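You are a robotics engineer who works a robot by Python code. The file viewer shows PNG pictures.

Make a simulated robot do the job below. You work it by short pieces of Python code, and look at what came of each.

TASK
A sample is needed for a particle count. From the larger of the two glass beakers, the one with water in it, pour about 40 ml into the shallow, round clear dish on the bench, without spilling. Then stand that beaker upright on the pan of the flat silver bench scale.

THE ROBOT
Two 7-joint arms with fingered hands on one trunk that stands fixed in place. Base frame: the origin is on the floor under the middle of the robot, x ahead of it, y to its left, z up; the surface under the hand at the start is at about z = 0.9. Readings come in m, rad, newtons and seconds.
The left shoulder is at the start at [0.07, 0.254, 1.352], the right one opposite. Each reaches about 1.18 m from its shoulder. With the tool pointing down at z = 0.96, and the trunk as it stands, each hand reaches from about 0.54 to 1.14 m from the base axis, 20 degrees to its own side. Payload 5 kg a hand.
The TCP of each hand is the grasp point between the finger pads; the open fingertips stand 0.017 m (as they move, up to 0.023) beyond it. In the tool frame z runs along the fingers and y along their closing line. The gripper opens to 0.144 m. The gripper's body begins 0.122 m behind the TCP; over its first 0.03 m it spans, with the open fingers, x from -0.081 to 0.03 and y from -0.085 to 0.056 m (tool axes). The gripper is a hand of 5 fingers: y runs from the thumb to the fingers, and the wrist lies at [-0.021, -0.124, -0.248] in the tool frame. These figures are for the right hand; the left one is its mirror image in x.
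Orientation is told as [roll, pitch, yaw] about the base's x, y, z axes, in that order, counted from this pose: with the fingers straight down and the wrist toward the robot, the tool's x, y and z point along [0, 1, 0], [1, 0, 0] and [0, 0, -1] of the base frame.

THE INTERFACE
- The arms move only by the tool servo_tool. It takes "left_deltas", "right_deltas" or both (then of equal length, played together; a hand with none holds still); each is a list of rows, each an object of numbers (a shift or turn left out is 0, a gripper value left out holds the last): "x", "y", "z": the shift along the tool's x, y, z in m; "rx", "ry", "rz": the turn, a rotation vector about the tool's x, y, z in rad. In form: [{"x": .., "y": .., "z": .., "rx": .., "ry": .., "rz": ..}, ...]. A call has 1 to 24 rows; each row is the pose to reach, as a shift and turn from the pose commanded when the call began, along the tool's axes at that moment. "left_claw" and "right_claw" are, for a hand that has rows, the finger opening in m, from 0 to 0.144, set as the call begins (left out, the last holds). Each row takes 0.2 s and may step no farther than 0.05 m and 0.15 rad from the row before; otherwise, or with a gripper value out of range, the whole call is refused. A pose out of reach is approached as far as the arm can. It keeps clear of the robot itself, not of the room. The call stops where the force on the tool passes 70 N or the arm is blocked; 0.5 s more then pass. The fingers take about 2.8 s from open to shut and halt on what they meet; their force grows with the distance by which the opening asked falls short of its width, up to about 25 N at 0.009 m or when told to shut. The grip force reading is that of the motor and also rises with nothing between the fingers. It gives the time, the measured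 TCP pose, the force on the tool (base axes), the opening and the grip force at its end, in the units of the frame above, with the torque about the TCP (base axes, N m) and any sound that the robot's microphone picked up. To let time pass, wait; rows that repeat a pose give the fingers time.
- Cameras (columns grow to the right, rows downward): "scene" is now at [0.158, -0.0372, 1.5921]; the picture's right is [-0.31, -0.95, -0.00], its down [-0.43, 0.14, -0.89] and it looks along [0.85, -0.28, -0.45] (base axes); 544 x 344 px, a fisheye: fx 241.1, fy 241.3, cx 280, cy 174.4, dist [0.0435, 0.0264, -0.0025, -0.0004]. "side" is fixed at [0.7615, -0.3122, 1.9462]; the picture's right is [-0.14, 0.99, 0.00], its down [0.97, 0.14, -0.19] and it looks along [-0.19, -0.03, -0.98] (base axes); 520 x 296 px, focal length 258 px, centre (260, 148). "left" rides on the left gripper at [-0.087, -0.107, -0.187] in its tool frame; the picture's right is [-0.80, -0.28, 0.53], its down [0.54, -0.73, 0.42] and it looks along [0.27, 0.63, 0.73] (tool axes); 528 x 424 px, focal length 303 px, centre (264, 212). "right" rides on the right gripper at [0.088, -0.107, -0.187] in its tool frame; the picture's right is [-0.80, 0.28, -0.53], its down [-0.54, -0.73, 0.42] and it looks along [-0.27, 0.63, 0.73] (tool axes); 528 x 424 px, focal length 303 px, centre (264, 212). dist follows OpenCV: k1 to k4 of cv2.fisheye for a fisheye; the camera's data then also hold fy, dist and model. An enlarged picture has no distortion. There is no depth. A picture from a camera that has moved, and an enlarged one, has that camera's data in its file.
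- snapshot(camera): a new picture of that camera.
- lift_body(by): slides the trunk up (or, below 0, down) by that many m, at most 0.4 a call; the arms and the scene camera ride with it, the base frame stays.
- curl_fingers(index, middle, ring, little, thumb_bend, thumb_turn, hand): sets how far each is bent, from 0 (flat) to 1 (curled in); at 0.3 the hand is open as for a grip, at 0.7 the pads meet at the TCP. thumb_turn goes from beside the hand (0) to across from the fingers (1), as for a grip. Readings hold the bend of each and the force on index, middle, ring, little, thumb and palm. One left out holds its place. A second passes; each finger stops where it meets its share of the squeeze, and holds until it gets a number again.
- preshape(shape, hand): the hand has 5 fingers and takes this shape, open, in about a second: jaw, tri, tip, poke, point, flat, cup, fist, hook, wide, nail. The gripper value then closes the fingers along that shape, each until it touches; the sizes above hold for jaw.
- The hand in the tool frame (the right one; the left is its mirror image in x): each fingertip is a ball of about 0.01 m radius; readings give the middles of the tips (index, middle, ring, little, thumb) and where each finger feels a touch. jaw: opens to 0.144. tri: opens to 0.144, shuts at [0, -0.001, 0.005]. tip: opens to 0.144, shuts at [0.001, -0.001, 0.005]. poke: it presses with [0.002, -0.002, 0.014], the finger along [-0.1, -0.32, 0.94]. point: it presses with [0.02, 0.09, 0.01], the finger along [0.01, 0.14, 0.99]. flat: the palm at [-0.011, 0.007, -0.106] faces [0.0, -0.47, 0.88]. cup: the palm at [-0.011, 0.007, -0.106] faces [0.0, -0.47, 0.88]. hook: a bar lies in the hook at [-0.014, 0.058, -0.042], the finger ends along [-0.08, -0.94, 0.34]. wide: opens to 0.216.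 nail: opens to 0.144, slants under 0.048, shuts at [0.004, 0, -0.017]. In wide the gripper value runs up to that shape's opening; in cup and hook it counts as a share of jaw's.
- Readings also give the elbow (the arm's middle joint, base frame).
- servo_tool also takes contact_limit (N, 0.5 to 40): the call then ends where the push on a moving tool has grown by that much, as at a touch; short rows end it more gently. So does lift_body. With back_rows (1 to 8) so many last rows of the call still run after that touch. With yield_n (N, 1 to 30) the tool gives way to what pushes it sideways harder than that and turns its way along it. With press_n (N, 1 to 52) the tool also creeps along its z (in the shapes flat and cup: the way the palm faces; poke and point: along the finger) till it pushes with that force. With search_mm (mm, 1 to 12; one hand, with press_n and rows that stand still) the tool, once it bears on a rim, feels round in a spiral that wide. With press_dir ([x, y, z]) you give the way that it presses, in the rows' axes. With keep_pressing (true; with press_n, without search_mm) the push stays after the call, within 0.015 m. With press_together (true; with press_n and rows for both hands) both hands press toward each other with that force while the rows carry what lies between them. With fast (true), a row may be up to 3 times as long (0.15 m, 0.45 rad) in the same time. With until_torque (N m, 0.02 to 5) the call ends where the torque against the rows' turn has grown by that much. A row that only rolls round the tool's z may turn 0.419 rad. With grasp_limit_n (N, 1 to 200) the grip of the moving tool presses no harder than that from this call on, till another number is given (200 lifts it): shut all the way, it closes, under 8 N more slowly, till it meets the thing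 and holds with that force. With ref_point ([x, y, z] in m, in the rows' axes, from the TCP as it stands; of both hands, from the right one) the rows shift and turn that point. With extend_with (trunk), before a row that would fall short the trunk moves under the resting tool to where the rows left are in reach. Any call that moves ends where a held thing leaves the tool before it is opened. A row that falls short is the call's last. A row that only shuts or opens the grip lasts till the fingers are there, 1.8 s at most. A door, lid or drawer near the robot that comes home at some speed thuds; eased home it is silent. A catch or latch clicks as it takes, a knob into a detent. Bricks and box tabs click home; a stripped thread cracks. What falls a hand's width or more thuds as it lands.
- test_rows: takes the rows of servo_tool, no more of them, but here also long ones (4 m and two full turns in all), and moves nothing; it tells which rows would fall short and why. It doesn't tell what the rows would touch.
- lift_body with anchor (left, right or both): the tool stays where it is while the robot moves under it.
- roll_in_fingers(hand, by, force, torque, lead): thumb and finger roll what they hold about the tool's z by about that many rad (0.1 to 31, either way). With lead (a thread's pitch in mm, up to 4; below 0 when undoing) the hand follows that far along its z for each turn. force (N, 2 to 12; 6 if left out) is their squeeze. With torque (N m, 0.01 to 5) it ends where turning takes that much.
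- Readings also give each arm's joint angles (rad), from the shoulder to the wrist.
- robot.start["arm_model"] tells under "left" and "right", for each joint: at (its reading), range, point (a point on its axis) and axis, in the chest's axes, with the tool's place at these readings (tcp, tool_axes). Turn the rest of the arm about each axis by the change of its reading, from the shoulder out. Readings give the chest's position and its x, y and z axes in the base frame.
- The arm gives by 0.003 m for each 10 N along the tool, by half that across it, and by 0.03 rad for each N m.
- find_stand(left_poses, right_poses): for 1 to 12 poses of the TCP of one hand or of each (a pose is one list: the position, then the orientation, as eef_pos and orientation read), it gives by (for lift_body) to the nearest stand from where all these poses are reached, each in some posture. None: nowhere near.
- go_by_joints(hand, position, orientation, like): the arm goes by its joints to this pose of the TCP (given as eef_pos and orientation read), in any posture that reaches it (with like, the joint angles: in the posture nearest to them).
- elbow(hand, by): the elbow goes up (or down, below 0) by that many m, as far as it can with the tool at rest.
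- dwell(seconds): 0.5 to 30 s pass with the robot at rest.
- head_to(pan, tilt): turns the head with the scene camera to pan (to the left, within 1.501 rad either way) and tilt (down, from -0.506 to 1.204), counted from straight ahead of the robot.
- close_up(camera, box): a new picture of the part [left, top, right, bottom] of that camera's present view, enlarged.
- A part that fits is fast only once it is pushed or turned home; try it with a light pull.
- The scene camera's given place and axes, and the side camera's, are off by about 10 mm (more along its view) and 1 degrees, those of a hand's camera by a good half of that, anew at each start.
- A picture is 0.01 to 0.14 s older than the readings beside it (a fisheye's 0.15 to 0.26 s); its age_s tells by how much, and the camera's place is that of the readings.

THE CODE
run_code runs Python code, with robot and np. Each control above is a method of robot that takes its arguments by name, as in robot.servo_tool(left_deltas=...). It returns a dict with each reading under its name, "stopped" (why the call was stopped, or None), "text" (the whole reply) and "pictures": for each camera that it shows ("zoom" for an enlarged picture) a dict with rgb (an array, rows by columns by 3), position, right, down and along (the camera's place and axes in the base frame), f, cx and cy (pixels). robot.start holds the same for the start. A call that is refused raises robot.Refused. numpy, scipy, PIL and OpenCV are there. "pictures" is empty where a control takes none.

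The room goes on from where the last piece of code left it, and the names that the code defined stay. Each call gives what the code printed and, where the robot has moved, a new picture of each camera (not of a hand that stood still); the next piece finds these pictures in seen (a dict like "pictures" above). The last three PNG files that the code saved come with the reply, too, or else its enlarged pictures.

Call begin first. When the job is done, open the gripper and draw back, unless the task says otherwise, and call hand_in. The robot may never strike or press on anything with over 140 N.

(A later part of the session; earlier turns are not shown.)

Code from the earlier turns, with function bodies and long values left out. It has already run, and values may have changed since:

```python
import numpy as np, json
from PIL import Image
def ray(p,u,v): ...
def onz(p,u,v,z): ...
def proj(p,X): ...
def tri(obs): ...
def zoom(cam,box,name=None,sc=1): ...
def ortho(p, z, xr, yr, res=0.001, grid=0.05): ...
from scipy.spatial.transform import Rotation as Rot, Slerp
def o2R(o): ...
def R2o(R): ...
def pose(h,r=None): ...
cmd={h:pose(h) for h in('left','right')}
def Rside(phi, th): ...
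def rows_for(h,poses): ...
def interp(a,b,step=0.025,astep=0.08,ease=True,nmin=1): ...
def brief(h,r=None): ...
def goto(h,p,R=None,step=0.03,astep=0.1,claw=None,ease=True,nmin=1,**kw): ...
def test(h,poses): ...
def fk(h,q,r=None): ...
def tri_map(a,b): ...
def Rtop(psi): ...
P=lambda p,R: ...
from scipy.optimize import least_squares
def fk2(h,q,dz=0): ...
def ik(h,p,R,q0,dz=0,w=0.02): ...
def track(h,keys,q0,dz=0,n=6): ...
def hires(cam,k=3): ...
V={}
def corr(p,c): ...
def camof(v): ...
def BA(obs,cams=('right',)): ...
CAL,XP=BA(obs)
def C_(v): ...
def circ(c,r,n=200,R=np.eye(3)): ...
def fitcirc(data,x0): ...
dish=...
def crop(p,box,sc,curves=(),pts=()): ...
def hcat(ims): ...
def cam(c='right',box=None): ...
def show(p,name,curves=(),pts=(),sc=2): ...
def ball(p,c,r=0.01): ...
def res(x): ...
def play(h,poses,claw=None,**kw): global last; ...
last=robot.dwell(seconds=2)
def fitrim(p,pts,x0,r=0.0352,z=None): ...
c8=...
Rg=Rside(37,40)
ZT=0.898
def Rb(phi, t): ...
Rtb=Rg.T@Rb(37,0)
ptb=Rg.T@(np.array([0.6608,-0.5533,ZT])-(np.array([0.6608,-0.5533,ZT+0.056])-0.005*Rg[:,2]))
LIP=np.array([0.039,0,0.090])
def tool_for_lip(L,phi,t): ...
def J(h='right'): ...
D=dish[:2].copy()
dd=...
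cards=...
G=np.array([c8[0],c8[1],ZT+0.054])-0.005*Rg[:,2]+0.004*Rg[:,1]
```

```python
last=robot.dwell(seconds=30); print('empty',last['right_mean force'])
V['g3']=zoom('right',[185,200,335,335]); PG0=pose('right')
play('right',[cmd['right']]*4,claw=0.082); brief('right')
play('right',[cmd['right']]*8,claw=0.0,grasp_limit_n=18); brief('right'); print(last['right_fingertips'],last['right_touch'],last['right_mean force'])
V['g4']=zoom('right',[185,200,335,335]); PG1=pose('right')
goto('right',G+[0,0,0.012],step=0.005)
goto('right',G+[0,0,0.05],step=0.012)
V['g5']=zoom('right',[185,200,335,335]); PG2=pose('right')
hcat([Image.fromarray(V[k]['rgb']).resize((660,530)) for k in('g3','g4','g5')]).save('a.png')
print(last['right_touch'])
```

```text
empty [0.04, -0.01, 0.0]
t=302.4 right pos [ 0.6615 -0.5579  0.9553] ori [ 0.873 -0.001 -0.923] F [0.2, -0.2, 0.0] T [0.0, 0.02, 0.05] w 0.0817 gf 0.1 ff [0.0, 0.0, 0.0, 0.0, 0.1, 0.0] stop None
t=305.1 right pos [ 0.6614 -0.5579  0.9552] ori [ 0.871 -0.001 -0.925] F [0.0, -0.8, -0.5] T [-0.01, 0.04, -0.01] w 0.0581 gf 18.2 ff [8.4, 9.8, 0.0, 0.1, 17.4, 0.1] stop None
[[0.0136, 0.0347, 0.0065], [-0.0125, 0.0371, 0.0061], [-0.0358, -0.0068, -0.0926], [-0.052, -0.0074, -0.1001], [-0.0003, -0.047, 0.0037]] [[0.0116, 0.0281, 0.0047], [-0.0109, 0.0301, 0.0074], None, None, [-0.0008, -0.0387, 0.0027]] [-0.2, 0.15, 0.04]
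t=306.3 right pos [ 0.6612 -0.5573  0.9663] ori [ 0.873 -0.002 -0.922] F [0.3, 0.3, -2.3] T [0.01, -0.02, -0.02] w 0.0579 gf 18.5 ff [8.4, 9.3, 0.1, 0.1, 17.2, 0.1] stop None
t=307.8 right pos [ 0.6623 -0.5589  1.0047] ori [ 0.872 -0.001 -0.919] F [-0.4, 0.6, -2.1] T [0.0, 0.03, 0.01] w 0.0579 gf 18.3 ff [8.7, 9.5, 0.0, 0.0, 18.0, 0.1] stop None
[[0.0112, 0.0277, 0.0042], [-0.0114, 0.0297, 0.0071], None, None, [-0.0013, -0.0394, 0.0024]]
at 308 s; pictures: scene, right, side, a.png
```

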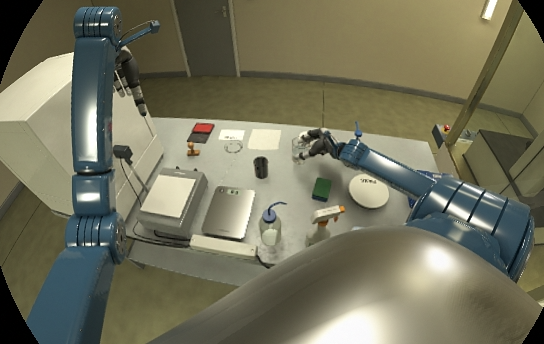

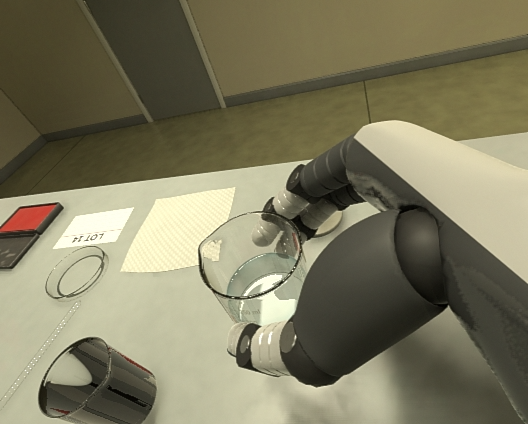

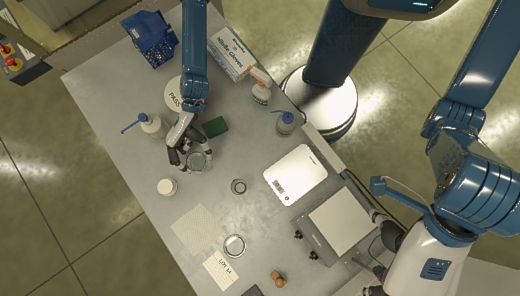

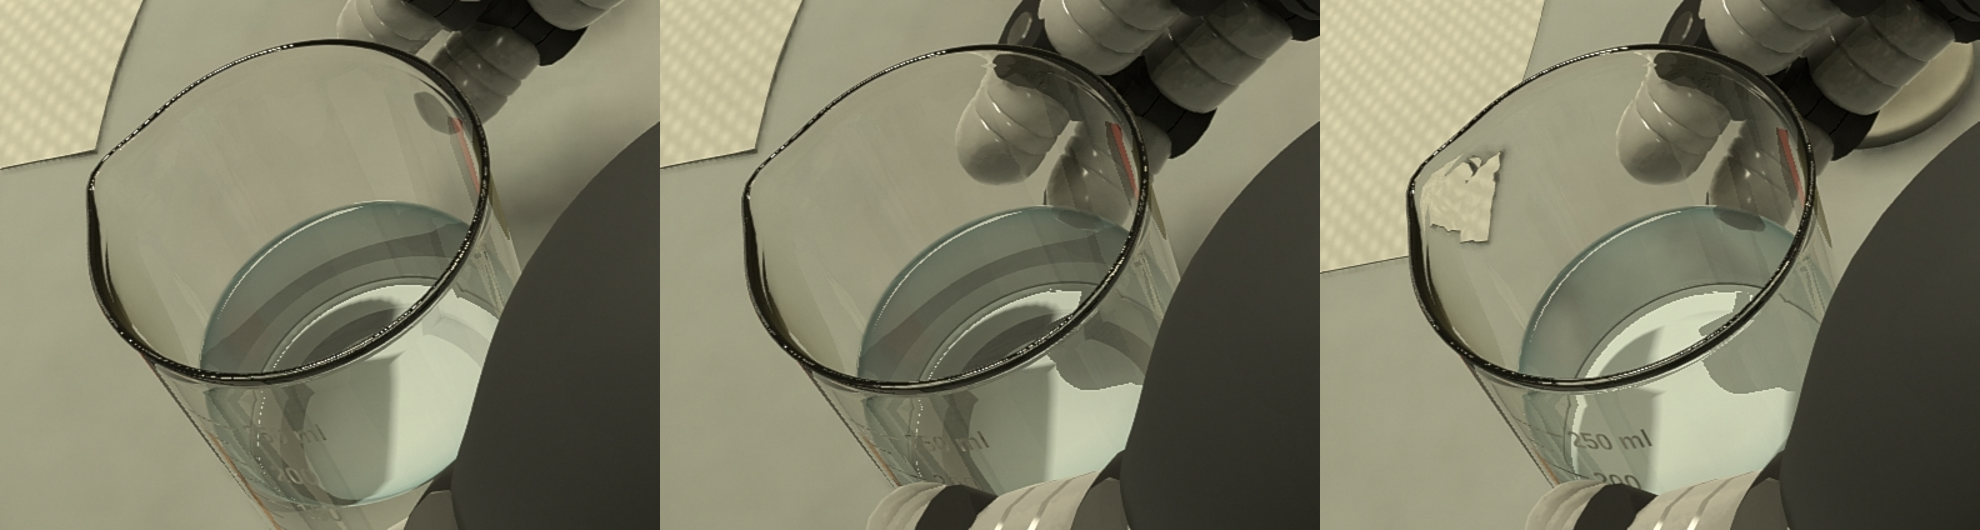

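```python
def weigh(n):
    global last
    o=[]
    for i in range(n):
        last=robot.dwell(seconds=30); o.append(last['right_mean force'])
    o=np.array(o); print('weigh',o[:,2],o.mean(0)); return o
W1=weigh(5)
from scipy.ndimage import map_coordinates, gaussian_filter
def toolcam(p,P):
    # camera expressed in the tool frame
    q=dict(corr(p,CAL['right'])); pm,Rm=P
    q['position']=Rm.T@(q['position']-pm)
    for k in('right','down','along'): q[k]=Rm.T@q[k]
    return q
def rimpts(p,c,B,r=0.0352,skip=35,win=14):
    g=gaussian_filter(p['rgb'].astype(float).mean(2),1.2); out=[]
    for a in np.radians(np.arange(skip,361-skip,5)):
        P=lambda a:proj(p,c+r*(B[:,0]*np.cos(a)+B[:,1]*np.sin(a)))[0]
        u=P(a); t=P(a+0.01)-u; n=np.array([t[1],-t[0]])/np.linalg.norm(t)
        s=np.arange(-win,win,0.25); uv=u+s[:,None]*n; val=map_coordinates(g,[uv[:,1]-0.5,uv[:,0]-0.5],order=1,mode='nearest')
        w=np.clip(val.min()+0.5*(np.median(val)-val.min())-val,0,None)
        if np.median(val)-val.min()>15: out.append((uv*w[:,None]).sum(0)/w.sum())
    return np.array(out)
def onplane(p,u,v,c,n):
    o,d=ray(p,u,v); return o+d*((c-o)@n)/(d@n)
def fitpose(p,c,B,r=0.0352,tilt=True):
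    for it in range(2):
        pts=rimpts(p,c,B,r,win=14 if it==0 else 8)
        def mk(x): return c+x[:3],B@Rot.from_rotvec([x[3],x[4],0]).as_matrix()
        def res(x):
            cc,BB=mk(x); return [(np.linalg.norm(onplane(p,u,v,cc,BB[:,2])-cc)-r)*1000 for u,v in pts]+list(x[3:5]*(0.1 if tilt else 1e4))
        s=least_squares(res,np.zeros(5),loss='soft_l1',f_scale=0.2,x_scale=0.01); c,B=mk(s.x)
    return c,B,np.sqrt(np.mean(s.fun**2))
FIT={}
for k,P in(('g3',PG0),('g4',PG1),('g5',PG2)):
    p=toolcam(V[k],P); c0=PG0[1].T@(c8-PG0[0]); B0_=PG0[1].T@Rb(37,0)
    for tilt in(False,True):
        c,B,e=fitpose(p,c0,B0_,tilt=tilt); print(k,tilt,c,np.degrees(Rot.from_matrix(B0_.T@B).as_rotvec()),e)
        FIT[k,tilt]=(p,c,B)
p,c,B=FIT['g3',False]
show(p,'a.png',[(circ(c,0.0352,R=B),'red')]+[(circ(c-B[:,2]*d,0.033,R=B),col) for d,col in((0.045,'yellow'),(0.05,'cyan'),(0.055,'lime'))])
```

```text
weigh [-2.4  -2.47 -2.39 -2.37 -2.37] [-0.012  0.004 -2.4  ]
g3 False [ 0.0284 -0.0046 -0.0217] [-0.0001 -0.0001  0.    ] 0.4610917052502456
g3 True [ 0.027  -0.0028 -0.0189] [-1.742  -1.3123  0.0027] 0.1730934047014309
g4 False [ 0.0284 -0.0061 -0.0224] [-0.0001 -0.0001  0.    ] 0.5229854979746703
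g4 True [ 0.0271 -0.0045 -0.0196] [-1.7226 -1.1164 -0.0006] 0.4237557554601091
g5 False [ 0.0286 -0.0077 -0.024 ] [-0.0001 -0.0001  0.    ] 0.599415155207713
g5 True [ 0.0276 -0.0061 -0.0212] [-1.1789 -1.9675  0.0035] 0.4325950245433936
at 458 s; pictures: scene, side, a.png
```

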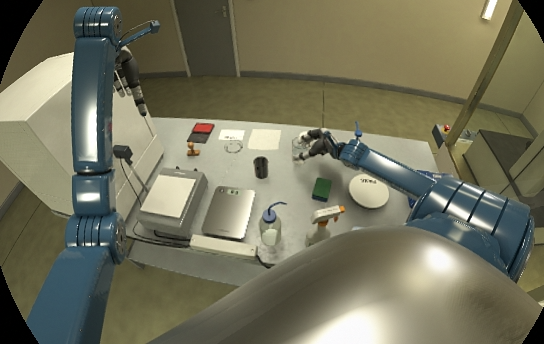

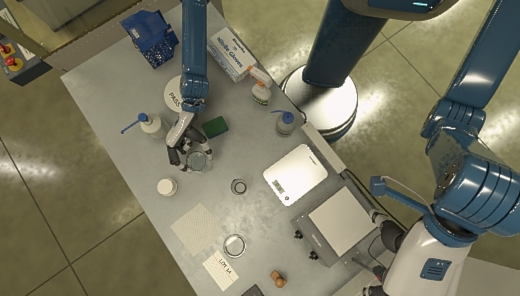

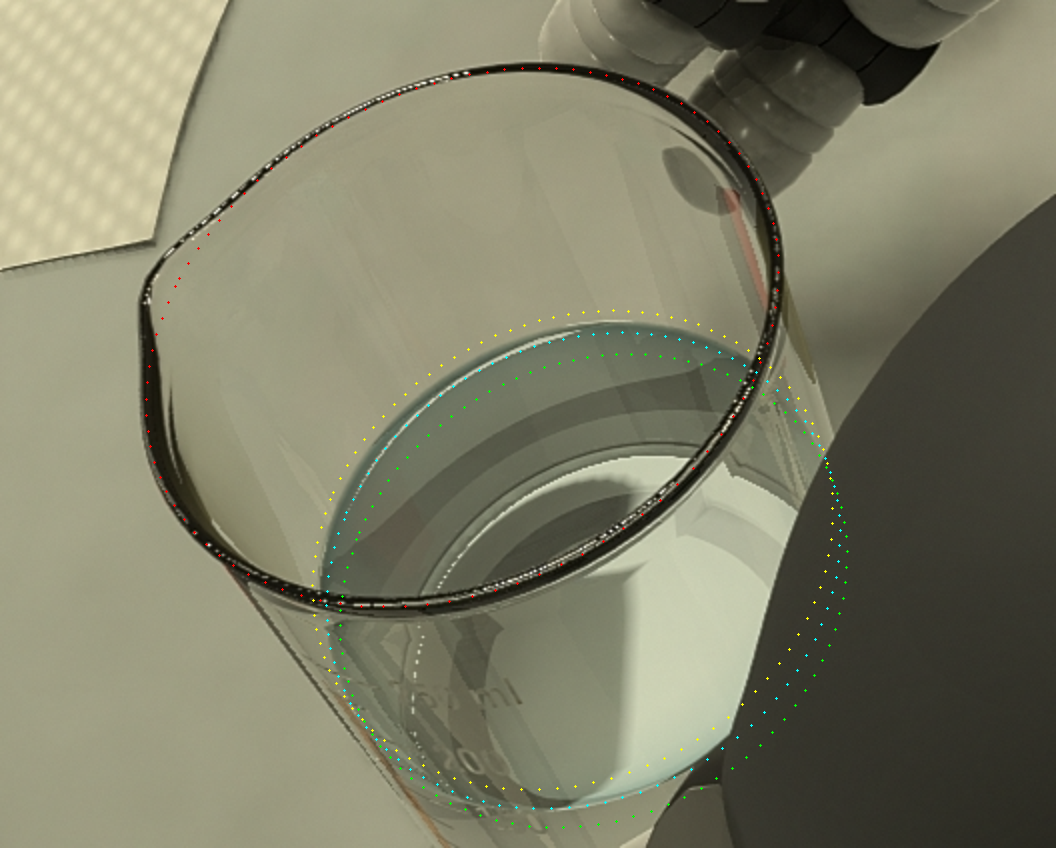

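```python
def oncyl(p,u,v,c,B,r,far=True):
    o,d=ray(p,u,v); o=B.T@(o-c); d=B.T@d
    a=d[:2]@d[:2]; b=o[:2]@d[:2]; cc=o[:2]@o[:2]-r*r; s=(-b+(1 if far else -1)*np.sqrt(max(0,b*b-a*cc)))/a
    return o+s*d
for v,c_,pts in(('r6',[0.4196,-0.4372,0.9885],{'250':[(588,398),(602,437)],'225':[(582,424),(587,443)],'200':[(559,417),(571,451)],'175':[(553,436),(557,455)],'w':[(541,470),(520,405),(470,365),(540,530)]}),
              ('r8',c8,{'250':[(539,411),(552,447)],'225':[(532,435),(537,453)],'200':[(513,428),(523,460)],'175':[(506,447),(510,467)],'150':[(486,440)],'w':[(496,490),(470,410),(420,372),(488,545)]})):
    for k,l in pts.items(): print(v,k,[round(1000*oncyl(C_(v),u/2,w/2,np.array(c_),np.eye(3),0.0342 if k!='w' else 0.033)[2],1) for u,w in l])
def vol(t,ri,H,rl,dl=0):
    x=np.linspace(-ri,ri,2001); h=np.clip(H+dl-(rl-x)*np.tan(np.radians(t)),0,H)
    return np.trapezoid(2*np.sqrt(np.clip(ri*ri-x*x,0,None))*h,x)*1e6
from scipy.optimize import brentq
for ri,H,rl in((0.033,0.087,0.033),(0.033,0.087,0.0352),(0.033,0.087,0.0385),(0.0335,0.088,0.0335)):
    V0=np.pi*ri*ri*(H-0.0485)*1e6
    print(ri,H,rl,'V0',round(V0),[round(brentq(lambda t:vol(t,ri,H,rl)-(V0-dv),20,85),1) for dv in(0,10,20,30,40,50)])
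```

```text
r6 250 [np.float64(-19.3), np.float64(-19.2)]
r6 225 [np.float64(-26.3), np.float64(-26.5)]
r6 200 [np.float64(-34.9), np.float64(-34.6)]
r6 175 [np.float64(-41.0), np.float64(-41.7)]
r6 w [np.float64(-49.3), np.float64(-46.6), np.float64(-47.4), np.float64(-48.0)]
r8 250 [np.float64(-19.5), np.float64(-18.7)]
r8 225 [np.float64(-26.8), np.float64(-26.5)]
r8 200 [np.float64(-34.5), np.float64(-34.2)]
r8 175 [np.float64(-41.3), np.float64(-41.7)]
r8 150 [np.float64(-50.1)]
r8 w [np.float64(-48.7), np.float64(-47.5), np.float64(-48.1), np.float64(-47.6)]
0.033 0.087 0.033 V0 132 [55.9, 57.7, 59.5, 61.4, 63.3, 65.3]
0.033 0.087 0.0352 V0 132 [54.1, 55.8, 57.6, 59.4, 61.3, 63.3]
0.033 0.087 0.0385 V0 132 [51.6, 53.3, 55.0, 56.8, 58.6, 60.4]
0.0335 0.088 0.0335 V0 139 [55.5, 57.2, 58.9, 60.7, 62.5, 64.4]
at 458 s; pictures: none, as the robot has not moved
```

```python
ZT=0.897; HB=0.095
Rtb=PG0[1].T@Rb(37,0); crim=np.array([0.0284,-0.0061,-0.0224]); ptb=crim-HB*Rtb[:,2]
p=toolcam(V['g5'],PG2); p4=toolcam(V['g4'],PG1)
for pp,uv in((p,((1413-1320)/1.25,183/1.25)),(p4,((749-660)/1.25,183/1.25))):
    s_=Rtb.T@(onplane(pp,*uv,crim,Rtb[:,2])-crim); print('spout',s_,np.degrees(np.arctan2(s_[1],s_[0])))
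LIP=np.array([0.039,0,HB])
D=np.array([0.9402,-0.3767]); PHI=60; u_=np.array([np.cos(np.radians(PHI)),np.sin(np.radians(PHI))])
def lipz(t,cl=0.008): return ZT+cl+HB*np.cos(np.radians(t))-0.0045*np.sin(np.radians(t))
def pourpose(t,cl=0.008,back=0.008): return tool_for_lip((*(D-back*u_),lipz(t,cl)),PHI,t)
def state():
    pm,Rm=pose('right'); B=Rm@Rtb; o=pm+Rm@ptb
    print('   tilt %.2f'%np.degrees(np.arccos(B[2,2])),'az %.1f'%np.degrees(np.arctan2(B[1,0],B[0,0])),'lip',o+B@LIP,'low z %.4f'%(o+B@[0.0345,0,0])[2])
goto('right',(0.68,-0.555,1.05),Rg,step=0.012); J()
r=test('right',[pourpose(0,0.07),pourpose(30,0.03),pourpose(50),pourpose(66)])
if 'every row' in r['text']:
    goto('right',*pourpose(0,0.07),step=0.018,astep=0.04); J(); state()
V['u0']=zoom('right',[185,200,335,335]); PU0=pose('right')
```

```text
spout [ 0.0397  0.0011 -0.    ] 1.5784824722734447
spout [ 0.0393 -0.      0.    ] -0.04026571581956012
t=459.4 right pos [ 0.6817 -0.5525  1.0507] ori [ 0.872 -0.001 -0.919] F [1.3, 0.0, -2.2] T [0.01, -0.02, 0.02] w 0.058 gf 17.7 ff [7.4, 11.3, 0.0, 0.0, 18.1, 0.1] stop None
   q [-0.354, 0.963, 0.119, 1.92, 0.375, -0.579, 1.766] elbow [0.0144, -0.6422, 1.2409]
every row is in reach
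right fingertips at the last pose, as now bent (base frame): [[0.952, -0.436, 0.953], [0.942, -0.458, 0.961], [0.907, -0.431, 1.061], [0.899, -0.443, 1.073], [0.875, -0.405, 0.957]]
t=466.0 right pos [ 0.9209 -0.4193  1.0257] ori [ 0.873 -0.007 -0.518] F [-0.4, 0.1, -2.0] T [-0.03, -0.05, -0.03] w 0.058 gf 18.1 ff [7.3, 11.4, 0.0, 0.1, 18.1, 0.1] stop None
   q [0.632, 0.855, -0.756, 1.272, 1.166, -0.387, 0.935] elbow [0.2817, -0.5925, 1.2538]
   tilt 0.34 az 60.2 lip [ 0.9353 -0.3814  1.0618] low z 0.9668
at 466 s; pictures: scene, right, side, 181_zoom.png
```

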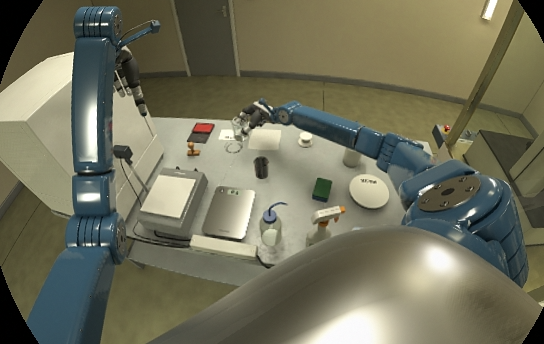

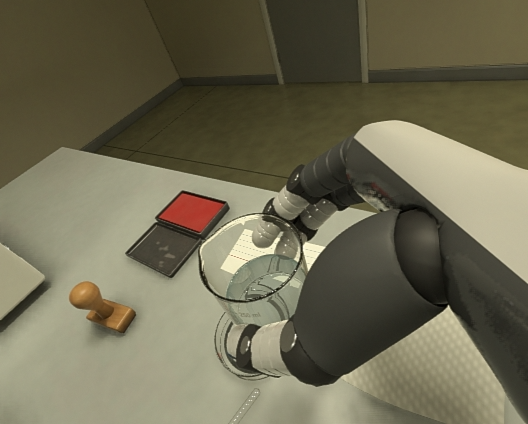

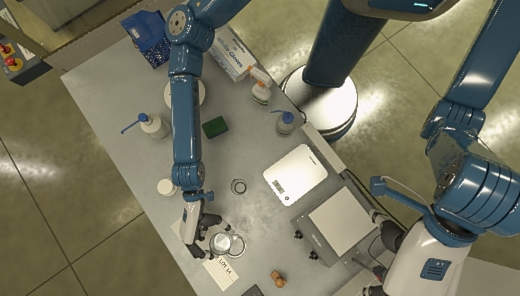

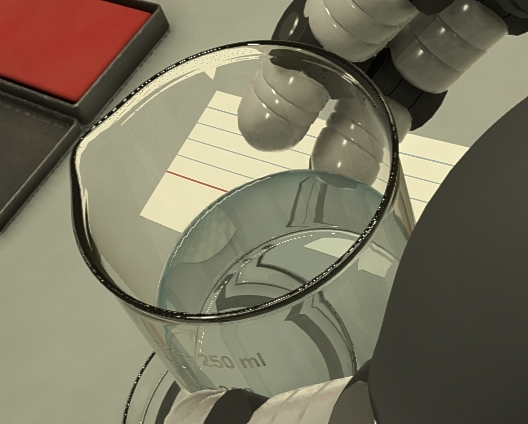

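```python
c,B,e=fitpose(toolcam(V['u0'],PU0),crim,Rtb,tilt=True); print(c,np.degrees(Rot.from_matrix(Rtb.T@B).as_rotvec()),e)
def arc(t0,t1,cl0,cl1,n):
    out=[]
    for i in range(1,n+1):
        s=0.5-0.5*np.cos(np.pi*i/n); out.append(pourpose(t0+(t1-t0)*s,cl0+(cl1-cl0)*s))
    return out
play('right',arc(0,30,0.07,0.035,20)); brief('right'); J(); state()
play('right',arc(30,42,0.035,0.014,14)); brief('right'); J(); state()
last=robot.dwell(seconds=2)
def look(name='a.png',box=(100,170,340,370)):
    p=zoom('right',box); P=pose('right'); pm,Rm=P; B=Rm@Rtb; o=pm+Rm@ptb; L=o+B@LIP
    pc=corr(p,CAL['right'])
    show(pc,name,[(circ([*D,0.91],0.044),'lime'),(circ(o+B[:,2]*HB,0.0352,R=B),'red')],[L,[L[0],L[1],ZT+0.002]])
    return p,P
V['t42'],P42=look()
c,B,e=fitpose(toolcam(V['t42'],P42),crim,Rtb,tilt=True); print(c,np.degrees(Rot.from_matrix(Rtb.T@B).as_rotvec()),e)
zoom('scene',[205,110,275,170],'b.png',1.5)
print(last['right_touch'])
```

```text
[ 0.0249 -0.0062 -0.0188] [-1.6332 -2.9704 -0.0324] 0.48978810076515034
t=470.7 right pos [ 0.9147 -0.4297  1.0018] ori [ 0.351  0.001 -0.513] F [-0.2, 0.8, -3.0] T [0.06, -0.04, 0.02] w 0.0578 gf 18.0 ff [7.6, 10.9, 0.0, 0.1, 18.1, 0.0] stop None
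   q [0.794, 0.806, -0.88, 1.316, 0.691, -0.862, 1.121] elbow [0.3294, -0.5727, 1.2769]
   tilt 29.91 az 60.5 lip [ 0.9354 -0.3808  1.0132] low z 0.9331
t=473.8 right pos [ 0.9152 -0.4322  0.9789] ori [ 0.14  -0.002 -0.512] F [-0.1, 0.4, -2.7] T [-0.01, -0.04, -0.02] w 0.0578 gf 17.6 ff [7.5, 10.6, 0.0, 0.0, 18.0, 0.0] stop None
   q [0.857, 0.735, -0.953, 1.258, 0.567, -1.016, 1.098] elbow [0.3594, -0.5458, 1.2783]
   tilt 42.00 az 60.4 lip [ 0.9364 -0.3822  0.9789] low z 0.9113
[ 0.0263 -0.0068 -0.0204] [-1.3091 -3.4822 -0.0091] 0.5775930348415035
[[0.0114, 0.0271, 0.0035], [-0.0113, 0.0282, 0.0059], None, None, [-0.0013, -0.0391, 0.0026]]
at 476 s; pictures: scene, right, side, a.png, b.png
```

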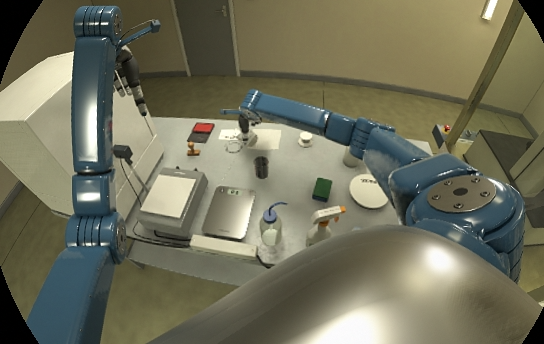

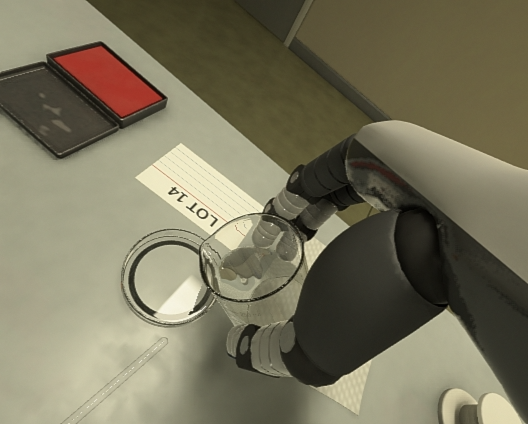

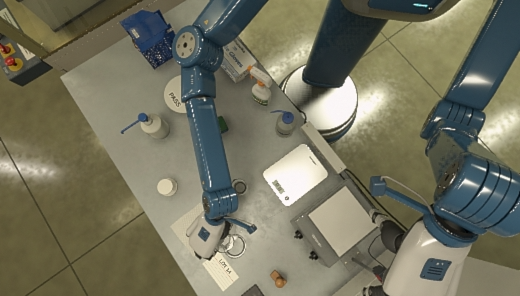

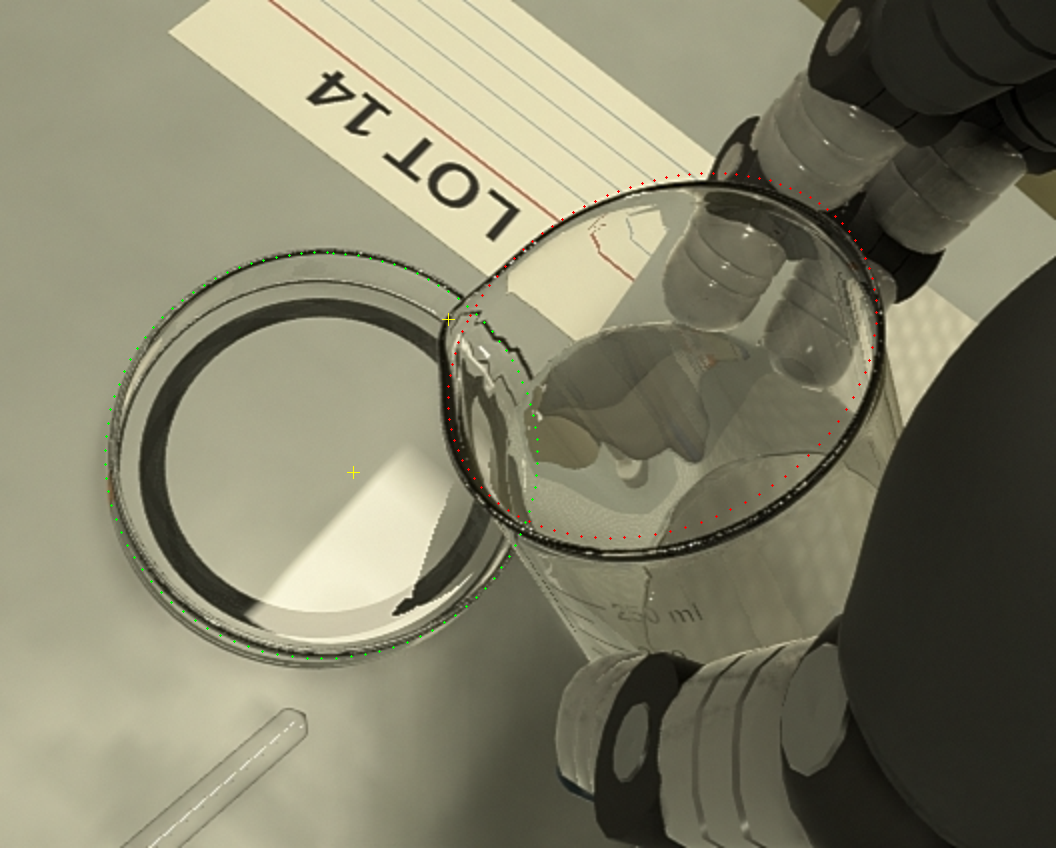

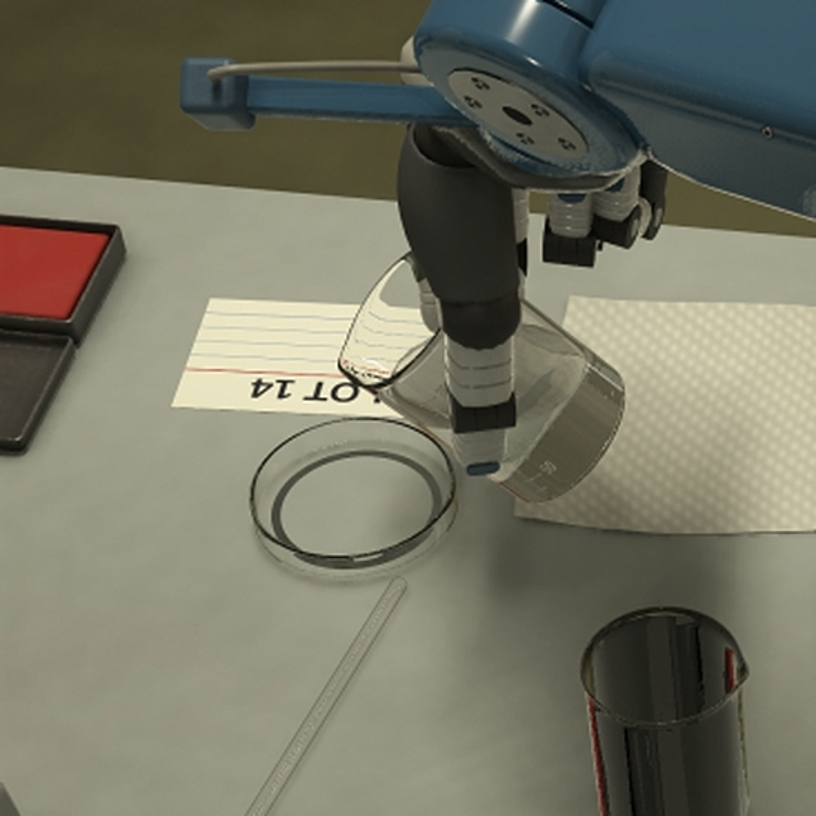

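```python
ims=[]; box=(175,205,285,315)
def snapb(k):
    V[k]=zoom('right',box); PP[k]=pose('right'); return Image.fromarray(V[k]['rgb']).resize((660,530))
PP={}
ims.append(snapb('s42'))
play('right',arc(42,47,0.014,0.009,8)); last=robot.dwell(seconds=1); state(); ims.append(snapb('s47'))
play('right',arc(47,50,0.009,0.008,8)); last=robot.dwell(seconds=1); state(); brief('right'); ims.append(snapb('s50'))
hcat(ims).save('a.png')
zoom('scene',[212,125,262,165],'b.png',1.5)
```

```text
tilt 46.70 az 60.3 lip [ 0.9357 -0.3825  0.9685] low z 0.9067
   tilt 49.79 az 60.1 lip [ 0.9367 -0.3811  0.9633] low z 0.9054
t=481.9 right pos [ 0.9155 -0.4306  0.9706] ori [ 0.004 -0.002 -0.517] F [-0.2, 0.3, -2.1] T [0.02, -0.04, 0.01] w 0.0583 gf 18.0 ff [7.5, 10.7, 0.1, 0.0, 18.4, 0.0] stop None
at 482 s; pictures: scene, right, side, a.png, b.png
```

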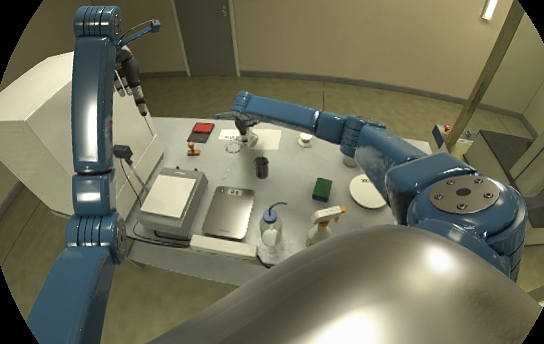

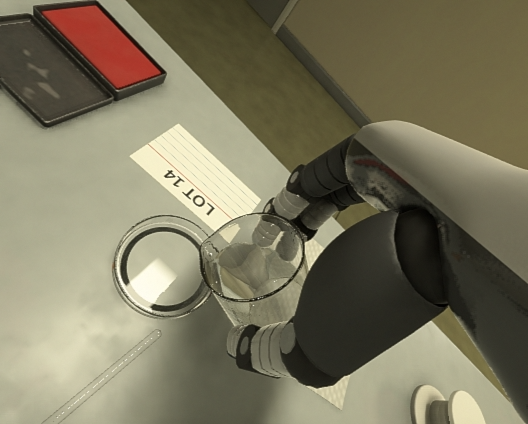

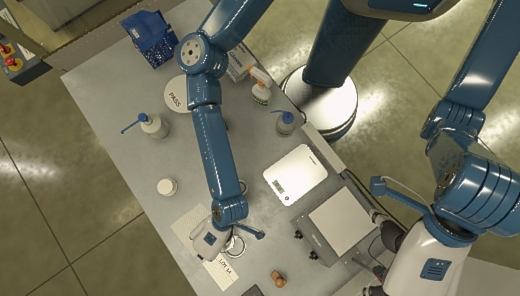

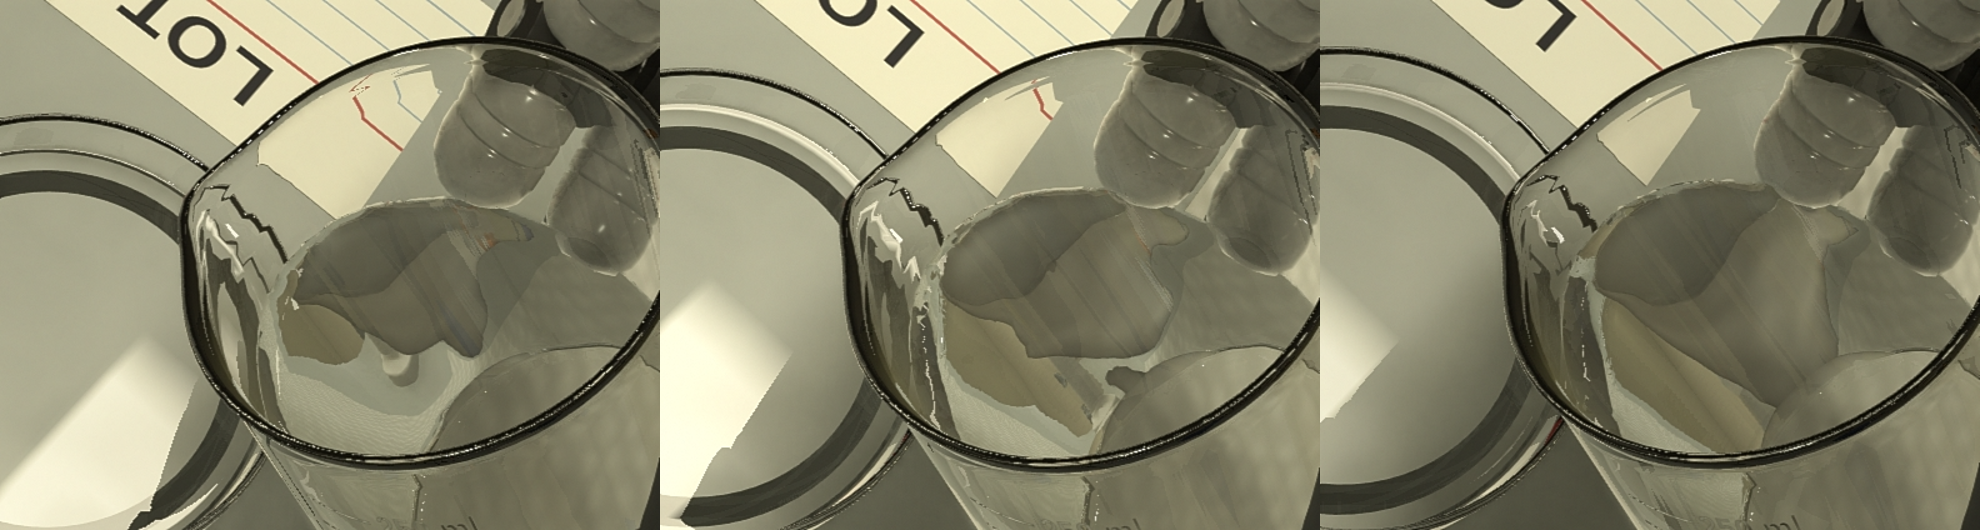

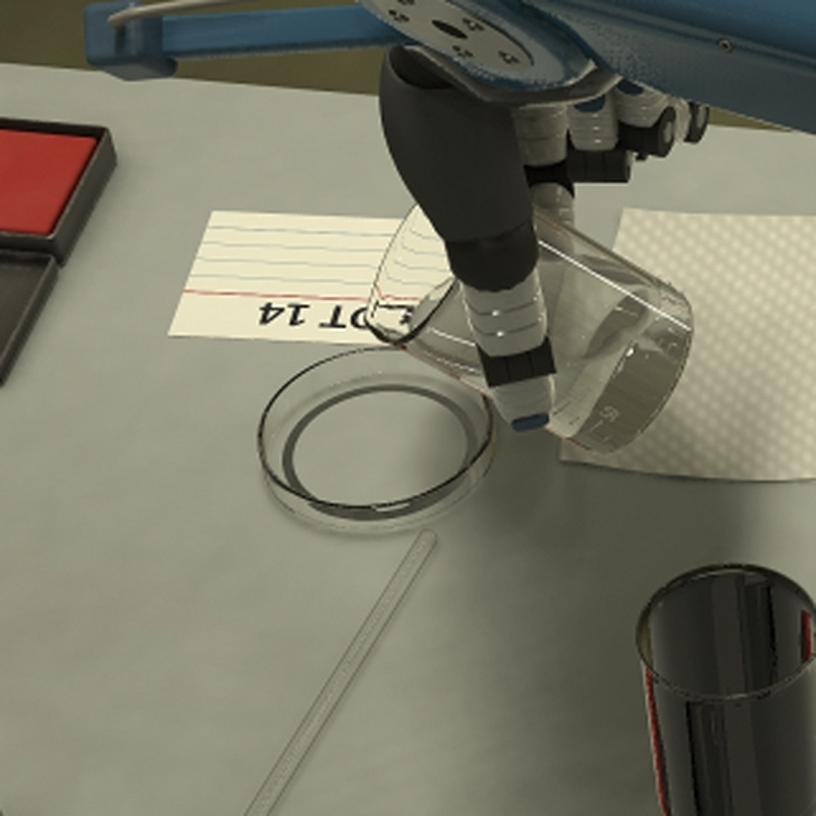

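```python
edge={'s42':[(272,290),(320,232),(380,205),(440,200)],'s47':[(272,268),(320,215),(390,190),(450,188)],'s50':[(262,262),(300,215),(360,188),(420,180)]}
for k in edge:
    p=toolcam(V[k],PP[k])
    for tilt in(False,True):
        c,B,e=fitpose(toolcam(V['t42'],P42),crim,Rtb,tilt=tilt)
        X=np.array([oncyl(p,u/1.25,v/1.25,c,B,0.0328) for u,v in edge[k]])
        Bw=PP[k][1]@B
        print(k,tilt,'tilt by pose %.1f'%np.degrees(np.arccos(Bw[2,2])),(X*1000).round(1).tolist(),'implied',np.degrees(np.arctan((X[:,2]+0.048)/X[:,0])).round(1))
```

```text
s42 False tilt by pose 42.0 [[32.8, 1.6, -17.9], [30.7, -11.5, -20.6], [25.2, -21.0, -25.5], [18.4, -27.2, -31.5]] implied [42.6 41.7 41.8 41.9]
s42 True tilt by pose 38.5 [[32.8, 1.2, -21.4], [30.5, -12.2, -24.3], [24.5, -21.8, -29.1], [17.1, -28.0, -35.0]] implied [39.1 37.9 37.6 37.3]
s47 False tilt by pose 46.7 [[32.8, -0.7, -14.4], [30.3, -12.7, -16.8], [23.7, -22.7, -22.8], [16.7, -28.2, -28.8]] implied [45.7 45.8 46.8 49. ]
s47 True tilt by pose 43.2 [[32.8, -1.1, -17.5], [30.0, -13.2, -20.1], [22.9, -23.4, -26.1], [15.4, -29.0, -31.9]] implied [42.9 42.9 43.7 46.4]
s50 False tilt by pose 49.8 [[32.8, -1.4, -14.9], [30.8, -11.3, -16.1], [25.5, -20.7, -20.8], [18.7, -27.0, -26.1]] implied [45.3 46.  46.9 49.6]
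s50 True tilt by pose 46.3 [[32.8, -1.7, -17.9], [30.6, -11.9, -19.2], [24.9, -21.4, -24.0], [17.6, -27.7, -29.1]] implied [42.5 43.3 44.  47.1]
at 482 s; pictures: none, as the robot has not moved
```

```python
LOG=[]
def pour(t0,t1,n,hold=0,tb=49,nb=5):
    global last
    a=last['clock']
    play('right',arc(t0,t1,0.008,0.007,n)+[pourpose(t1,0.007)]*hold); b=last['clock']; state()
    z1=robot.close_up(camera='right',box=[100,190,300,350]); z2=robot.close_up(camera='scene',box=[212,125,262,165])
    play('right',arc(t1,tb,0.007,0.008,nb)); c=last['clock']; state()
    z3=robot.close_up(camera='right',box=[100,190,300,350])
    LOG.append((t0,t1,n,hold,a,b,c)); print(LOG[-1],[z.get('clock') for z in(z1,z2,z3)]); brief('right')
    Image.fromarray(z1['pictures']['zoom']['rgb']).resize((1056,848)).save('a.png')
    Image.fromarray(z2['pictures']['zoom']['rgb']).resize((816,816)).save('b.png')
    Image.fromarray(z3['pictures']['zoom']['rgb']).resize((1056,848)).save('c.png')
    print([l for l in last['text'].split('\n') if 'sound' in l.lower() or 'heard' in l.lower()])
pour(50,57,8,hold=2)
```

```text
tilt 57.01 az 60.2 lip [ 0.9366 -0.3818  0.9536] low z 0.9056
   tilt 49.05 az 60.2 lip [ 0.9352 -0.3812  0.9643] low z 0.9054
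(50, 57, 8, 2, 481.9, 483.9, 485.5) [None, None, None]
t=485.5 right pos [ 0.914  -0.4308  0.9709] ori [ 0.017 -0.001 -0.516] F [-0.1, 0.2, -2.2] T [0.05, -0.01, 0.01] w 0.0583 gf 17.9 ff [7.0, 10.9, 0.0, 0.1, 17.7, 0.1] stop None
[]
at 486 s; pictures: scene, side, a.png, b.png, c.png
```

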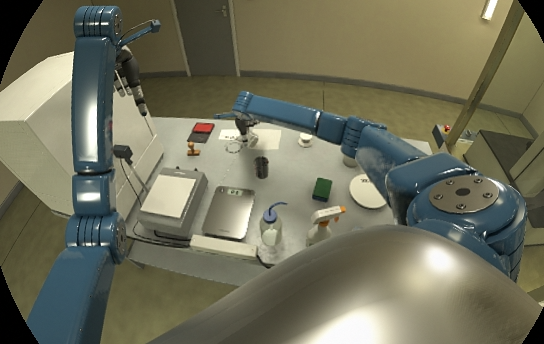

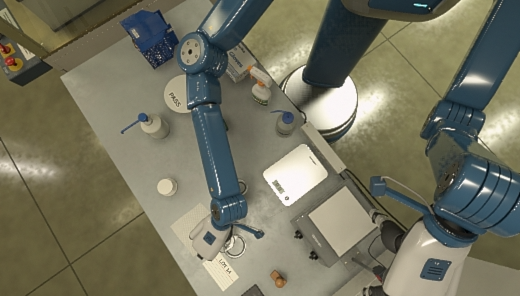

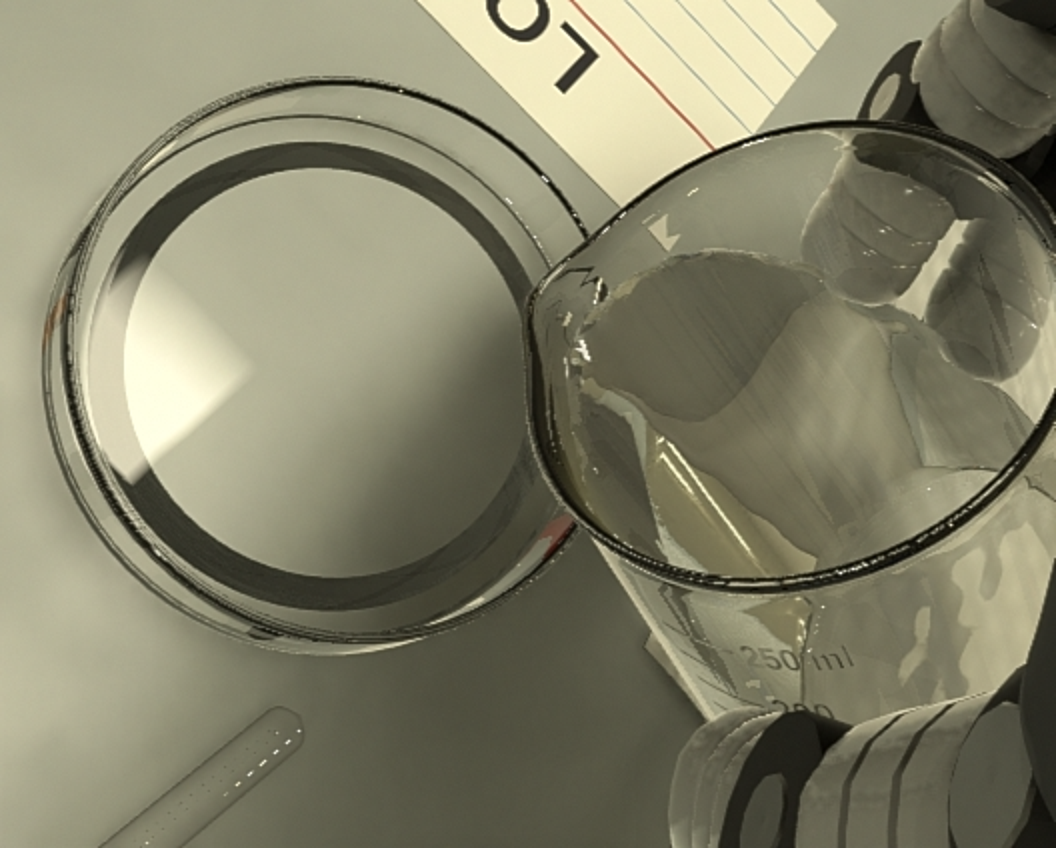

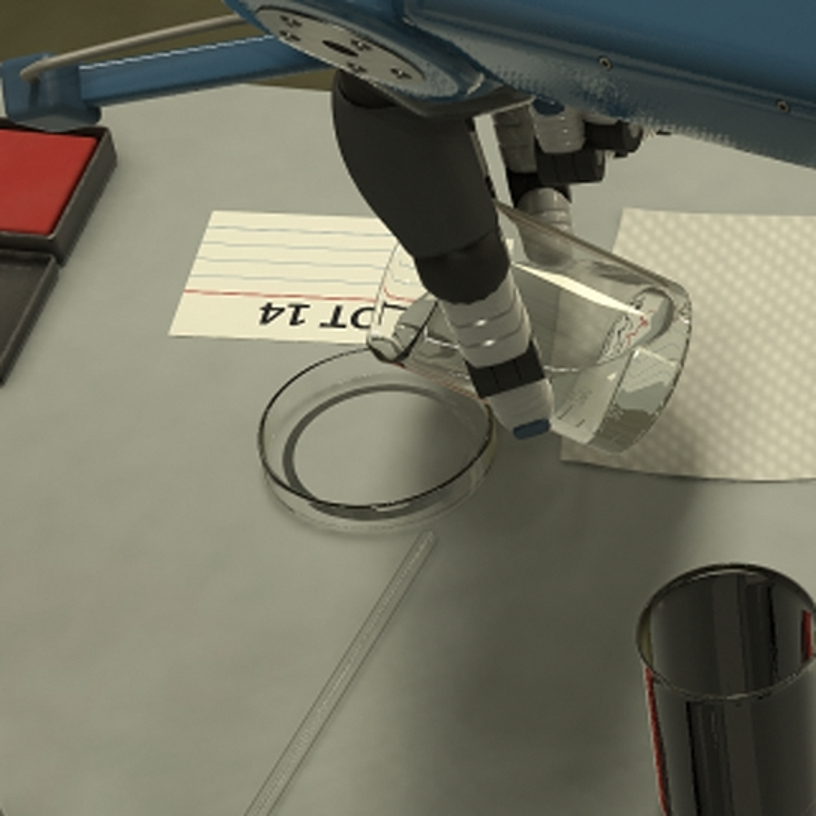

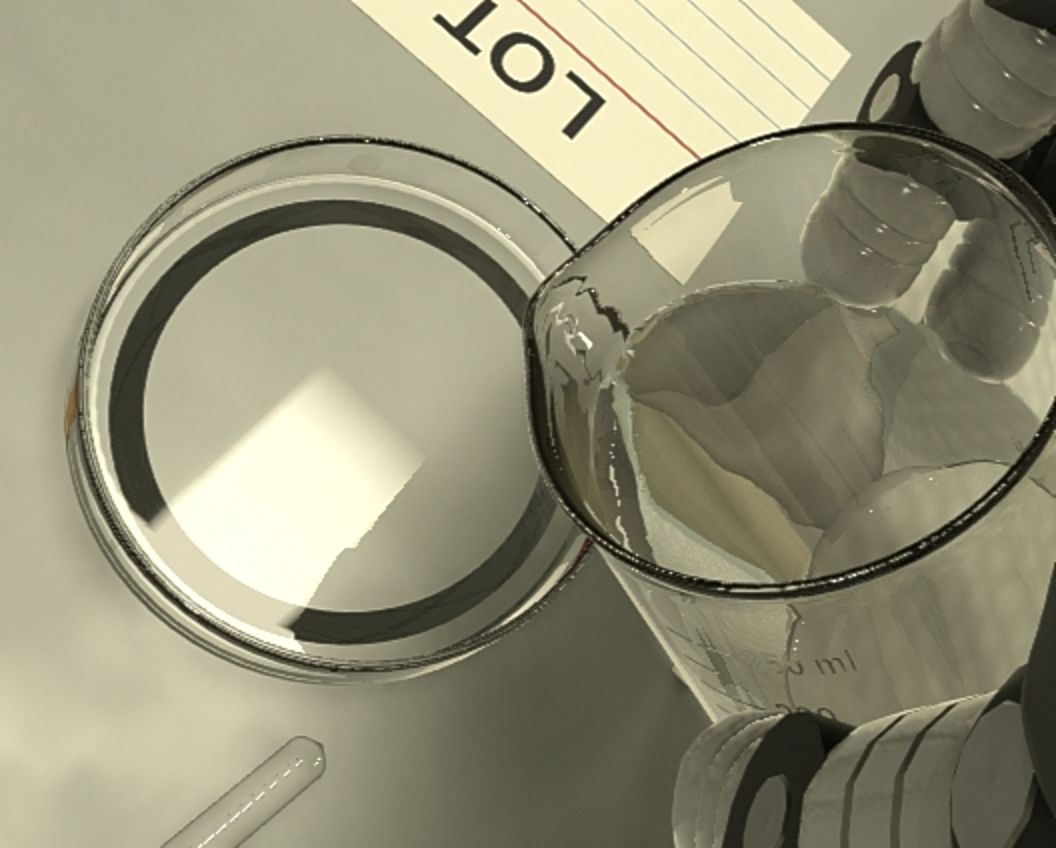

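```python
pour(49,62,12,hold=2,tb=52)
```

```text
tilt 61.71 az 60.0 lip [ 0.9362 -0.384   0.9457] low z 0.9047
   tilt 51.85 az 60.5 lip [ 0.9363 -0.3809  0.9605] low z 0.9054
(49, 62, 12, 2, 485.5, 489.0, 491.0) [None, None, None]
t=491.0 right pos [ 0.9154 -0.4302  0.9697] ori [-0.032  0.002 -0.515] F [0.5, 0.2, -2.8] T [0.04, -0.01, 0.0] w 0.0583 gf 18.3 ff [7.5, 10.3, 0.0, 0.0, 17.7, 0.0] stop None
[]
at 491 s; pictures: scene, side, a.png, b.png, c.png
```

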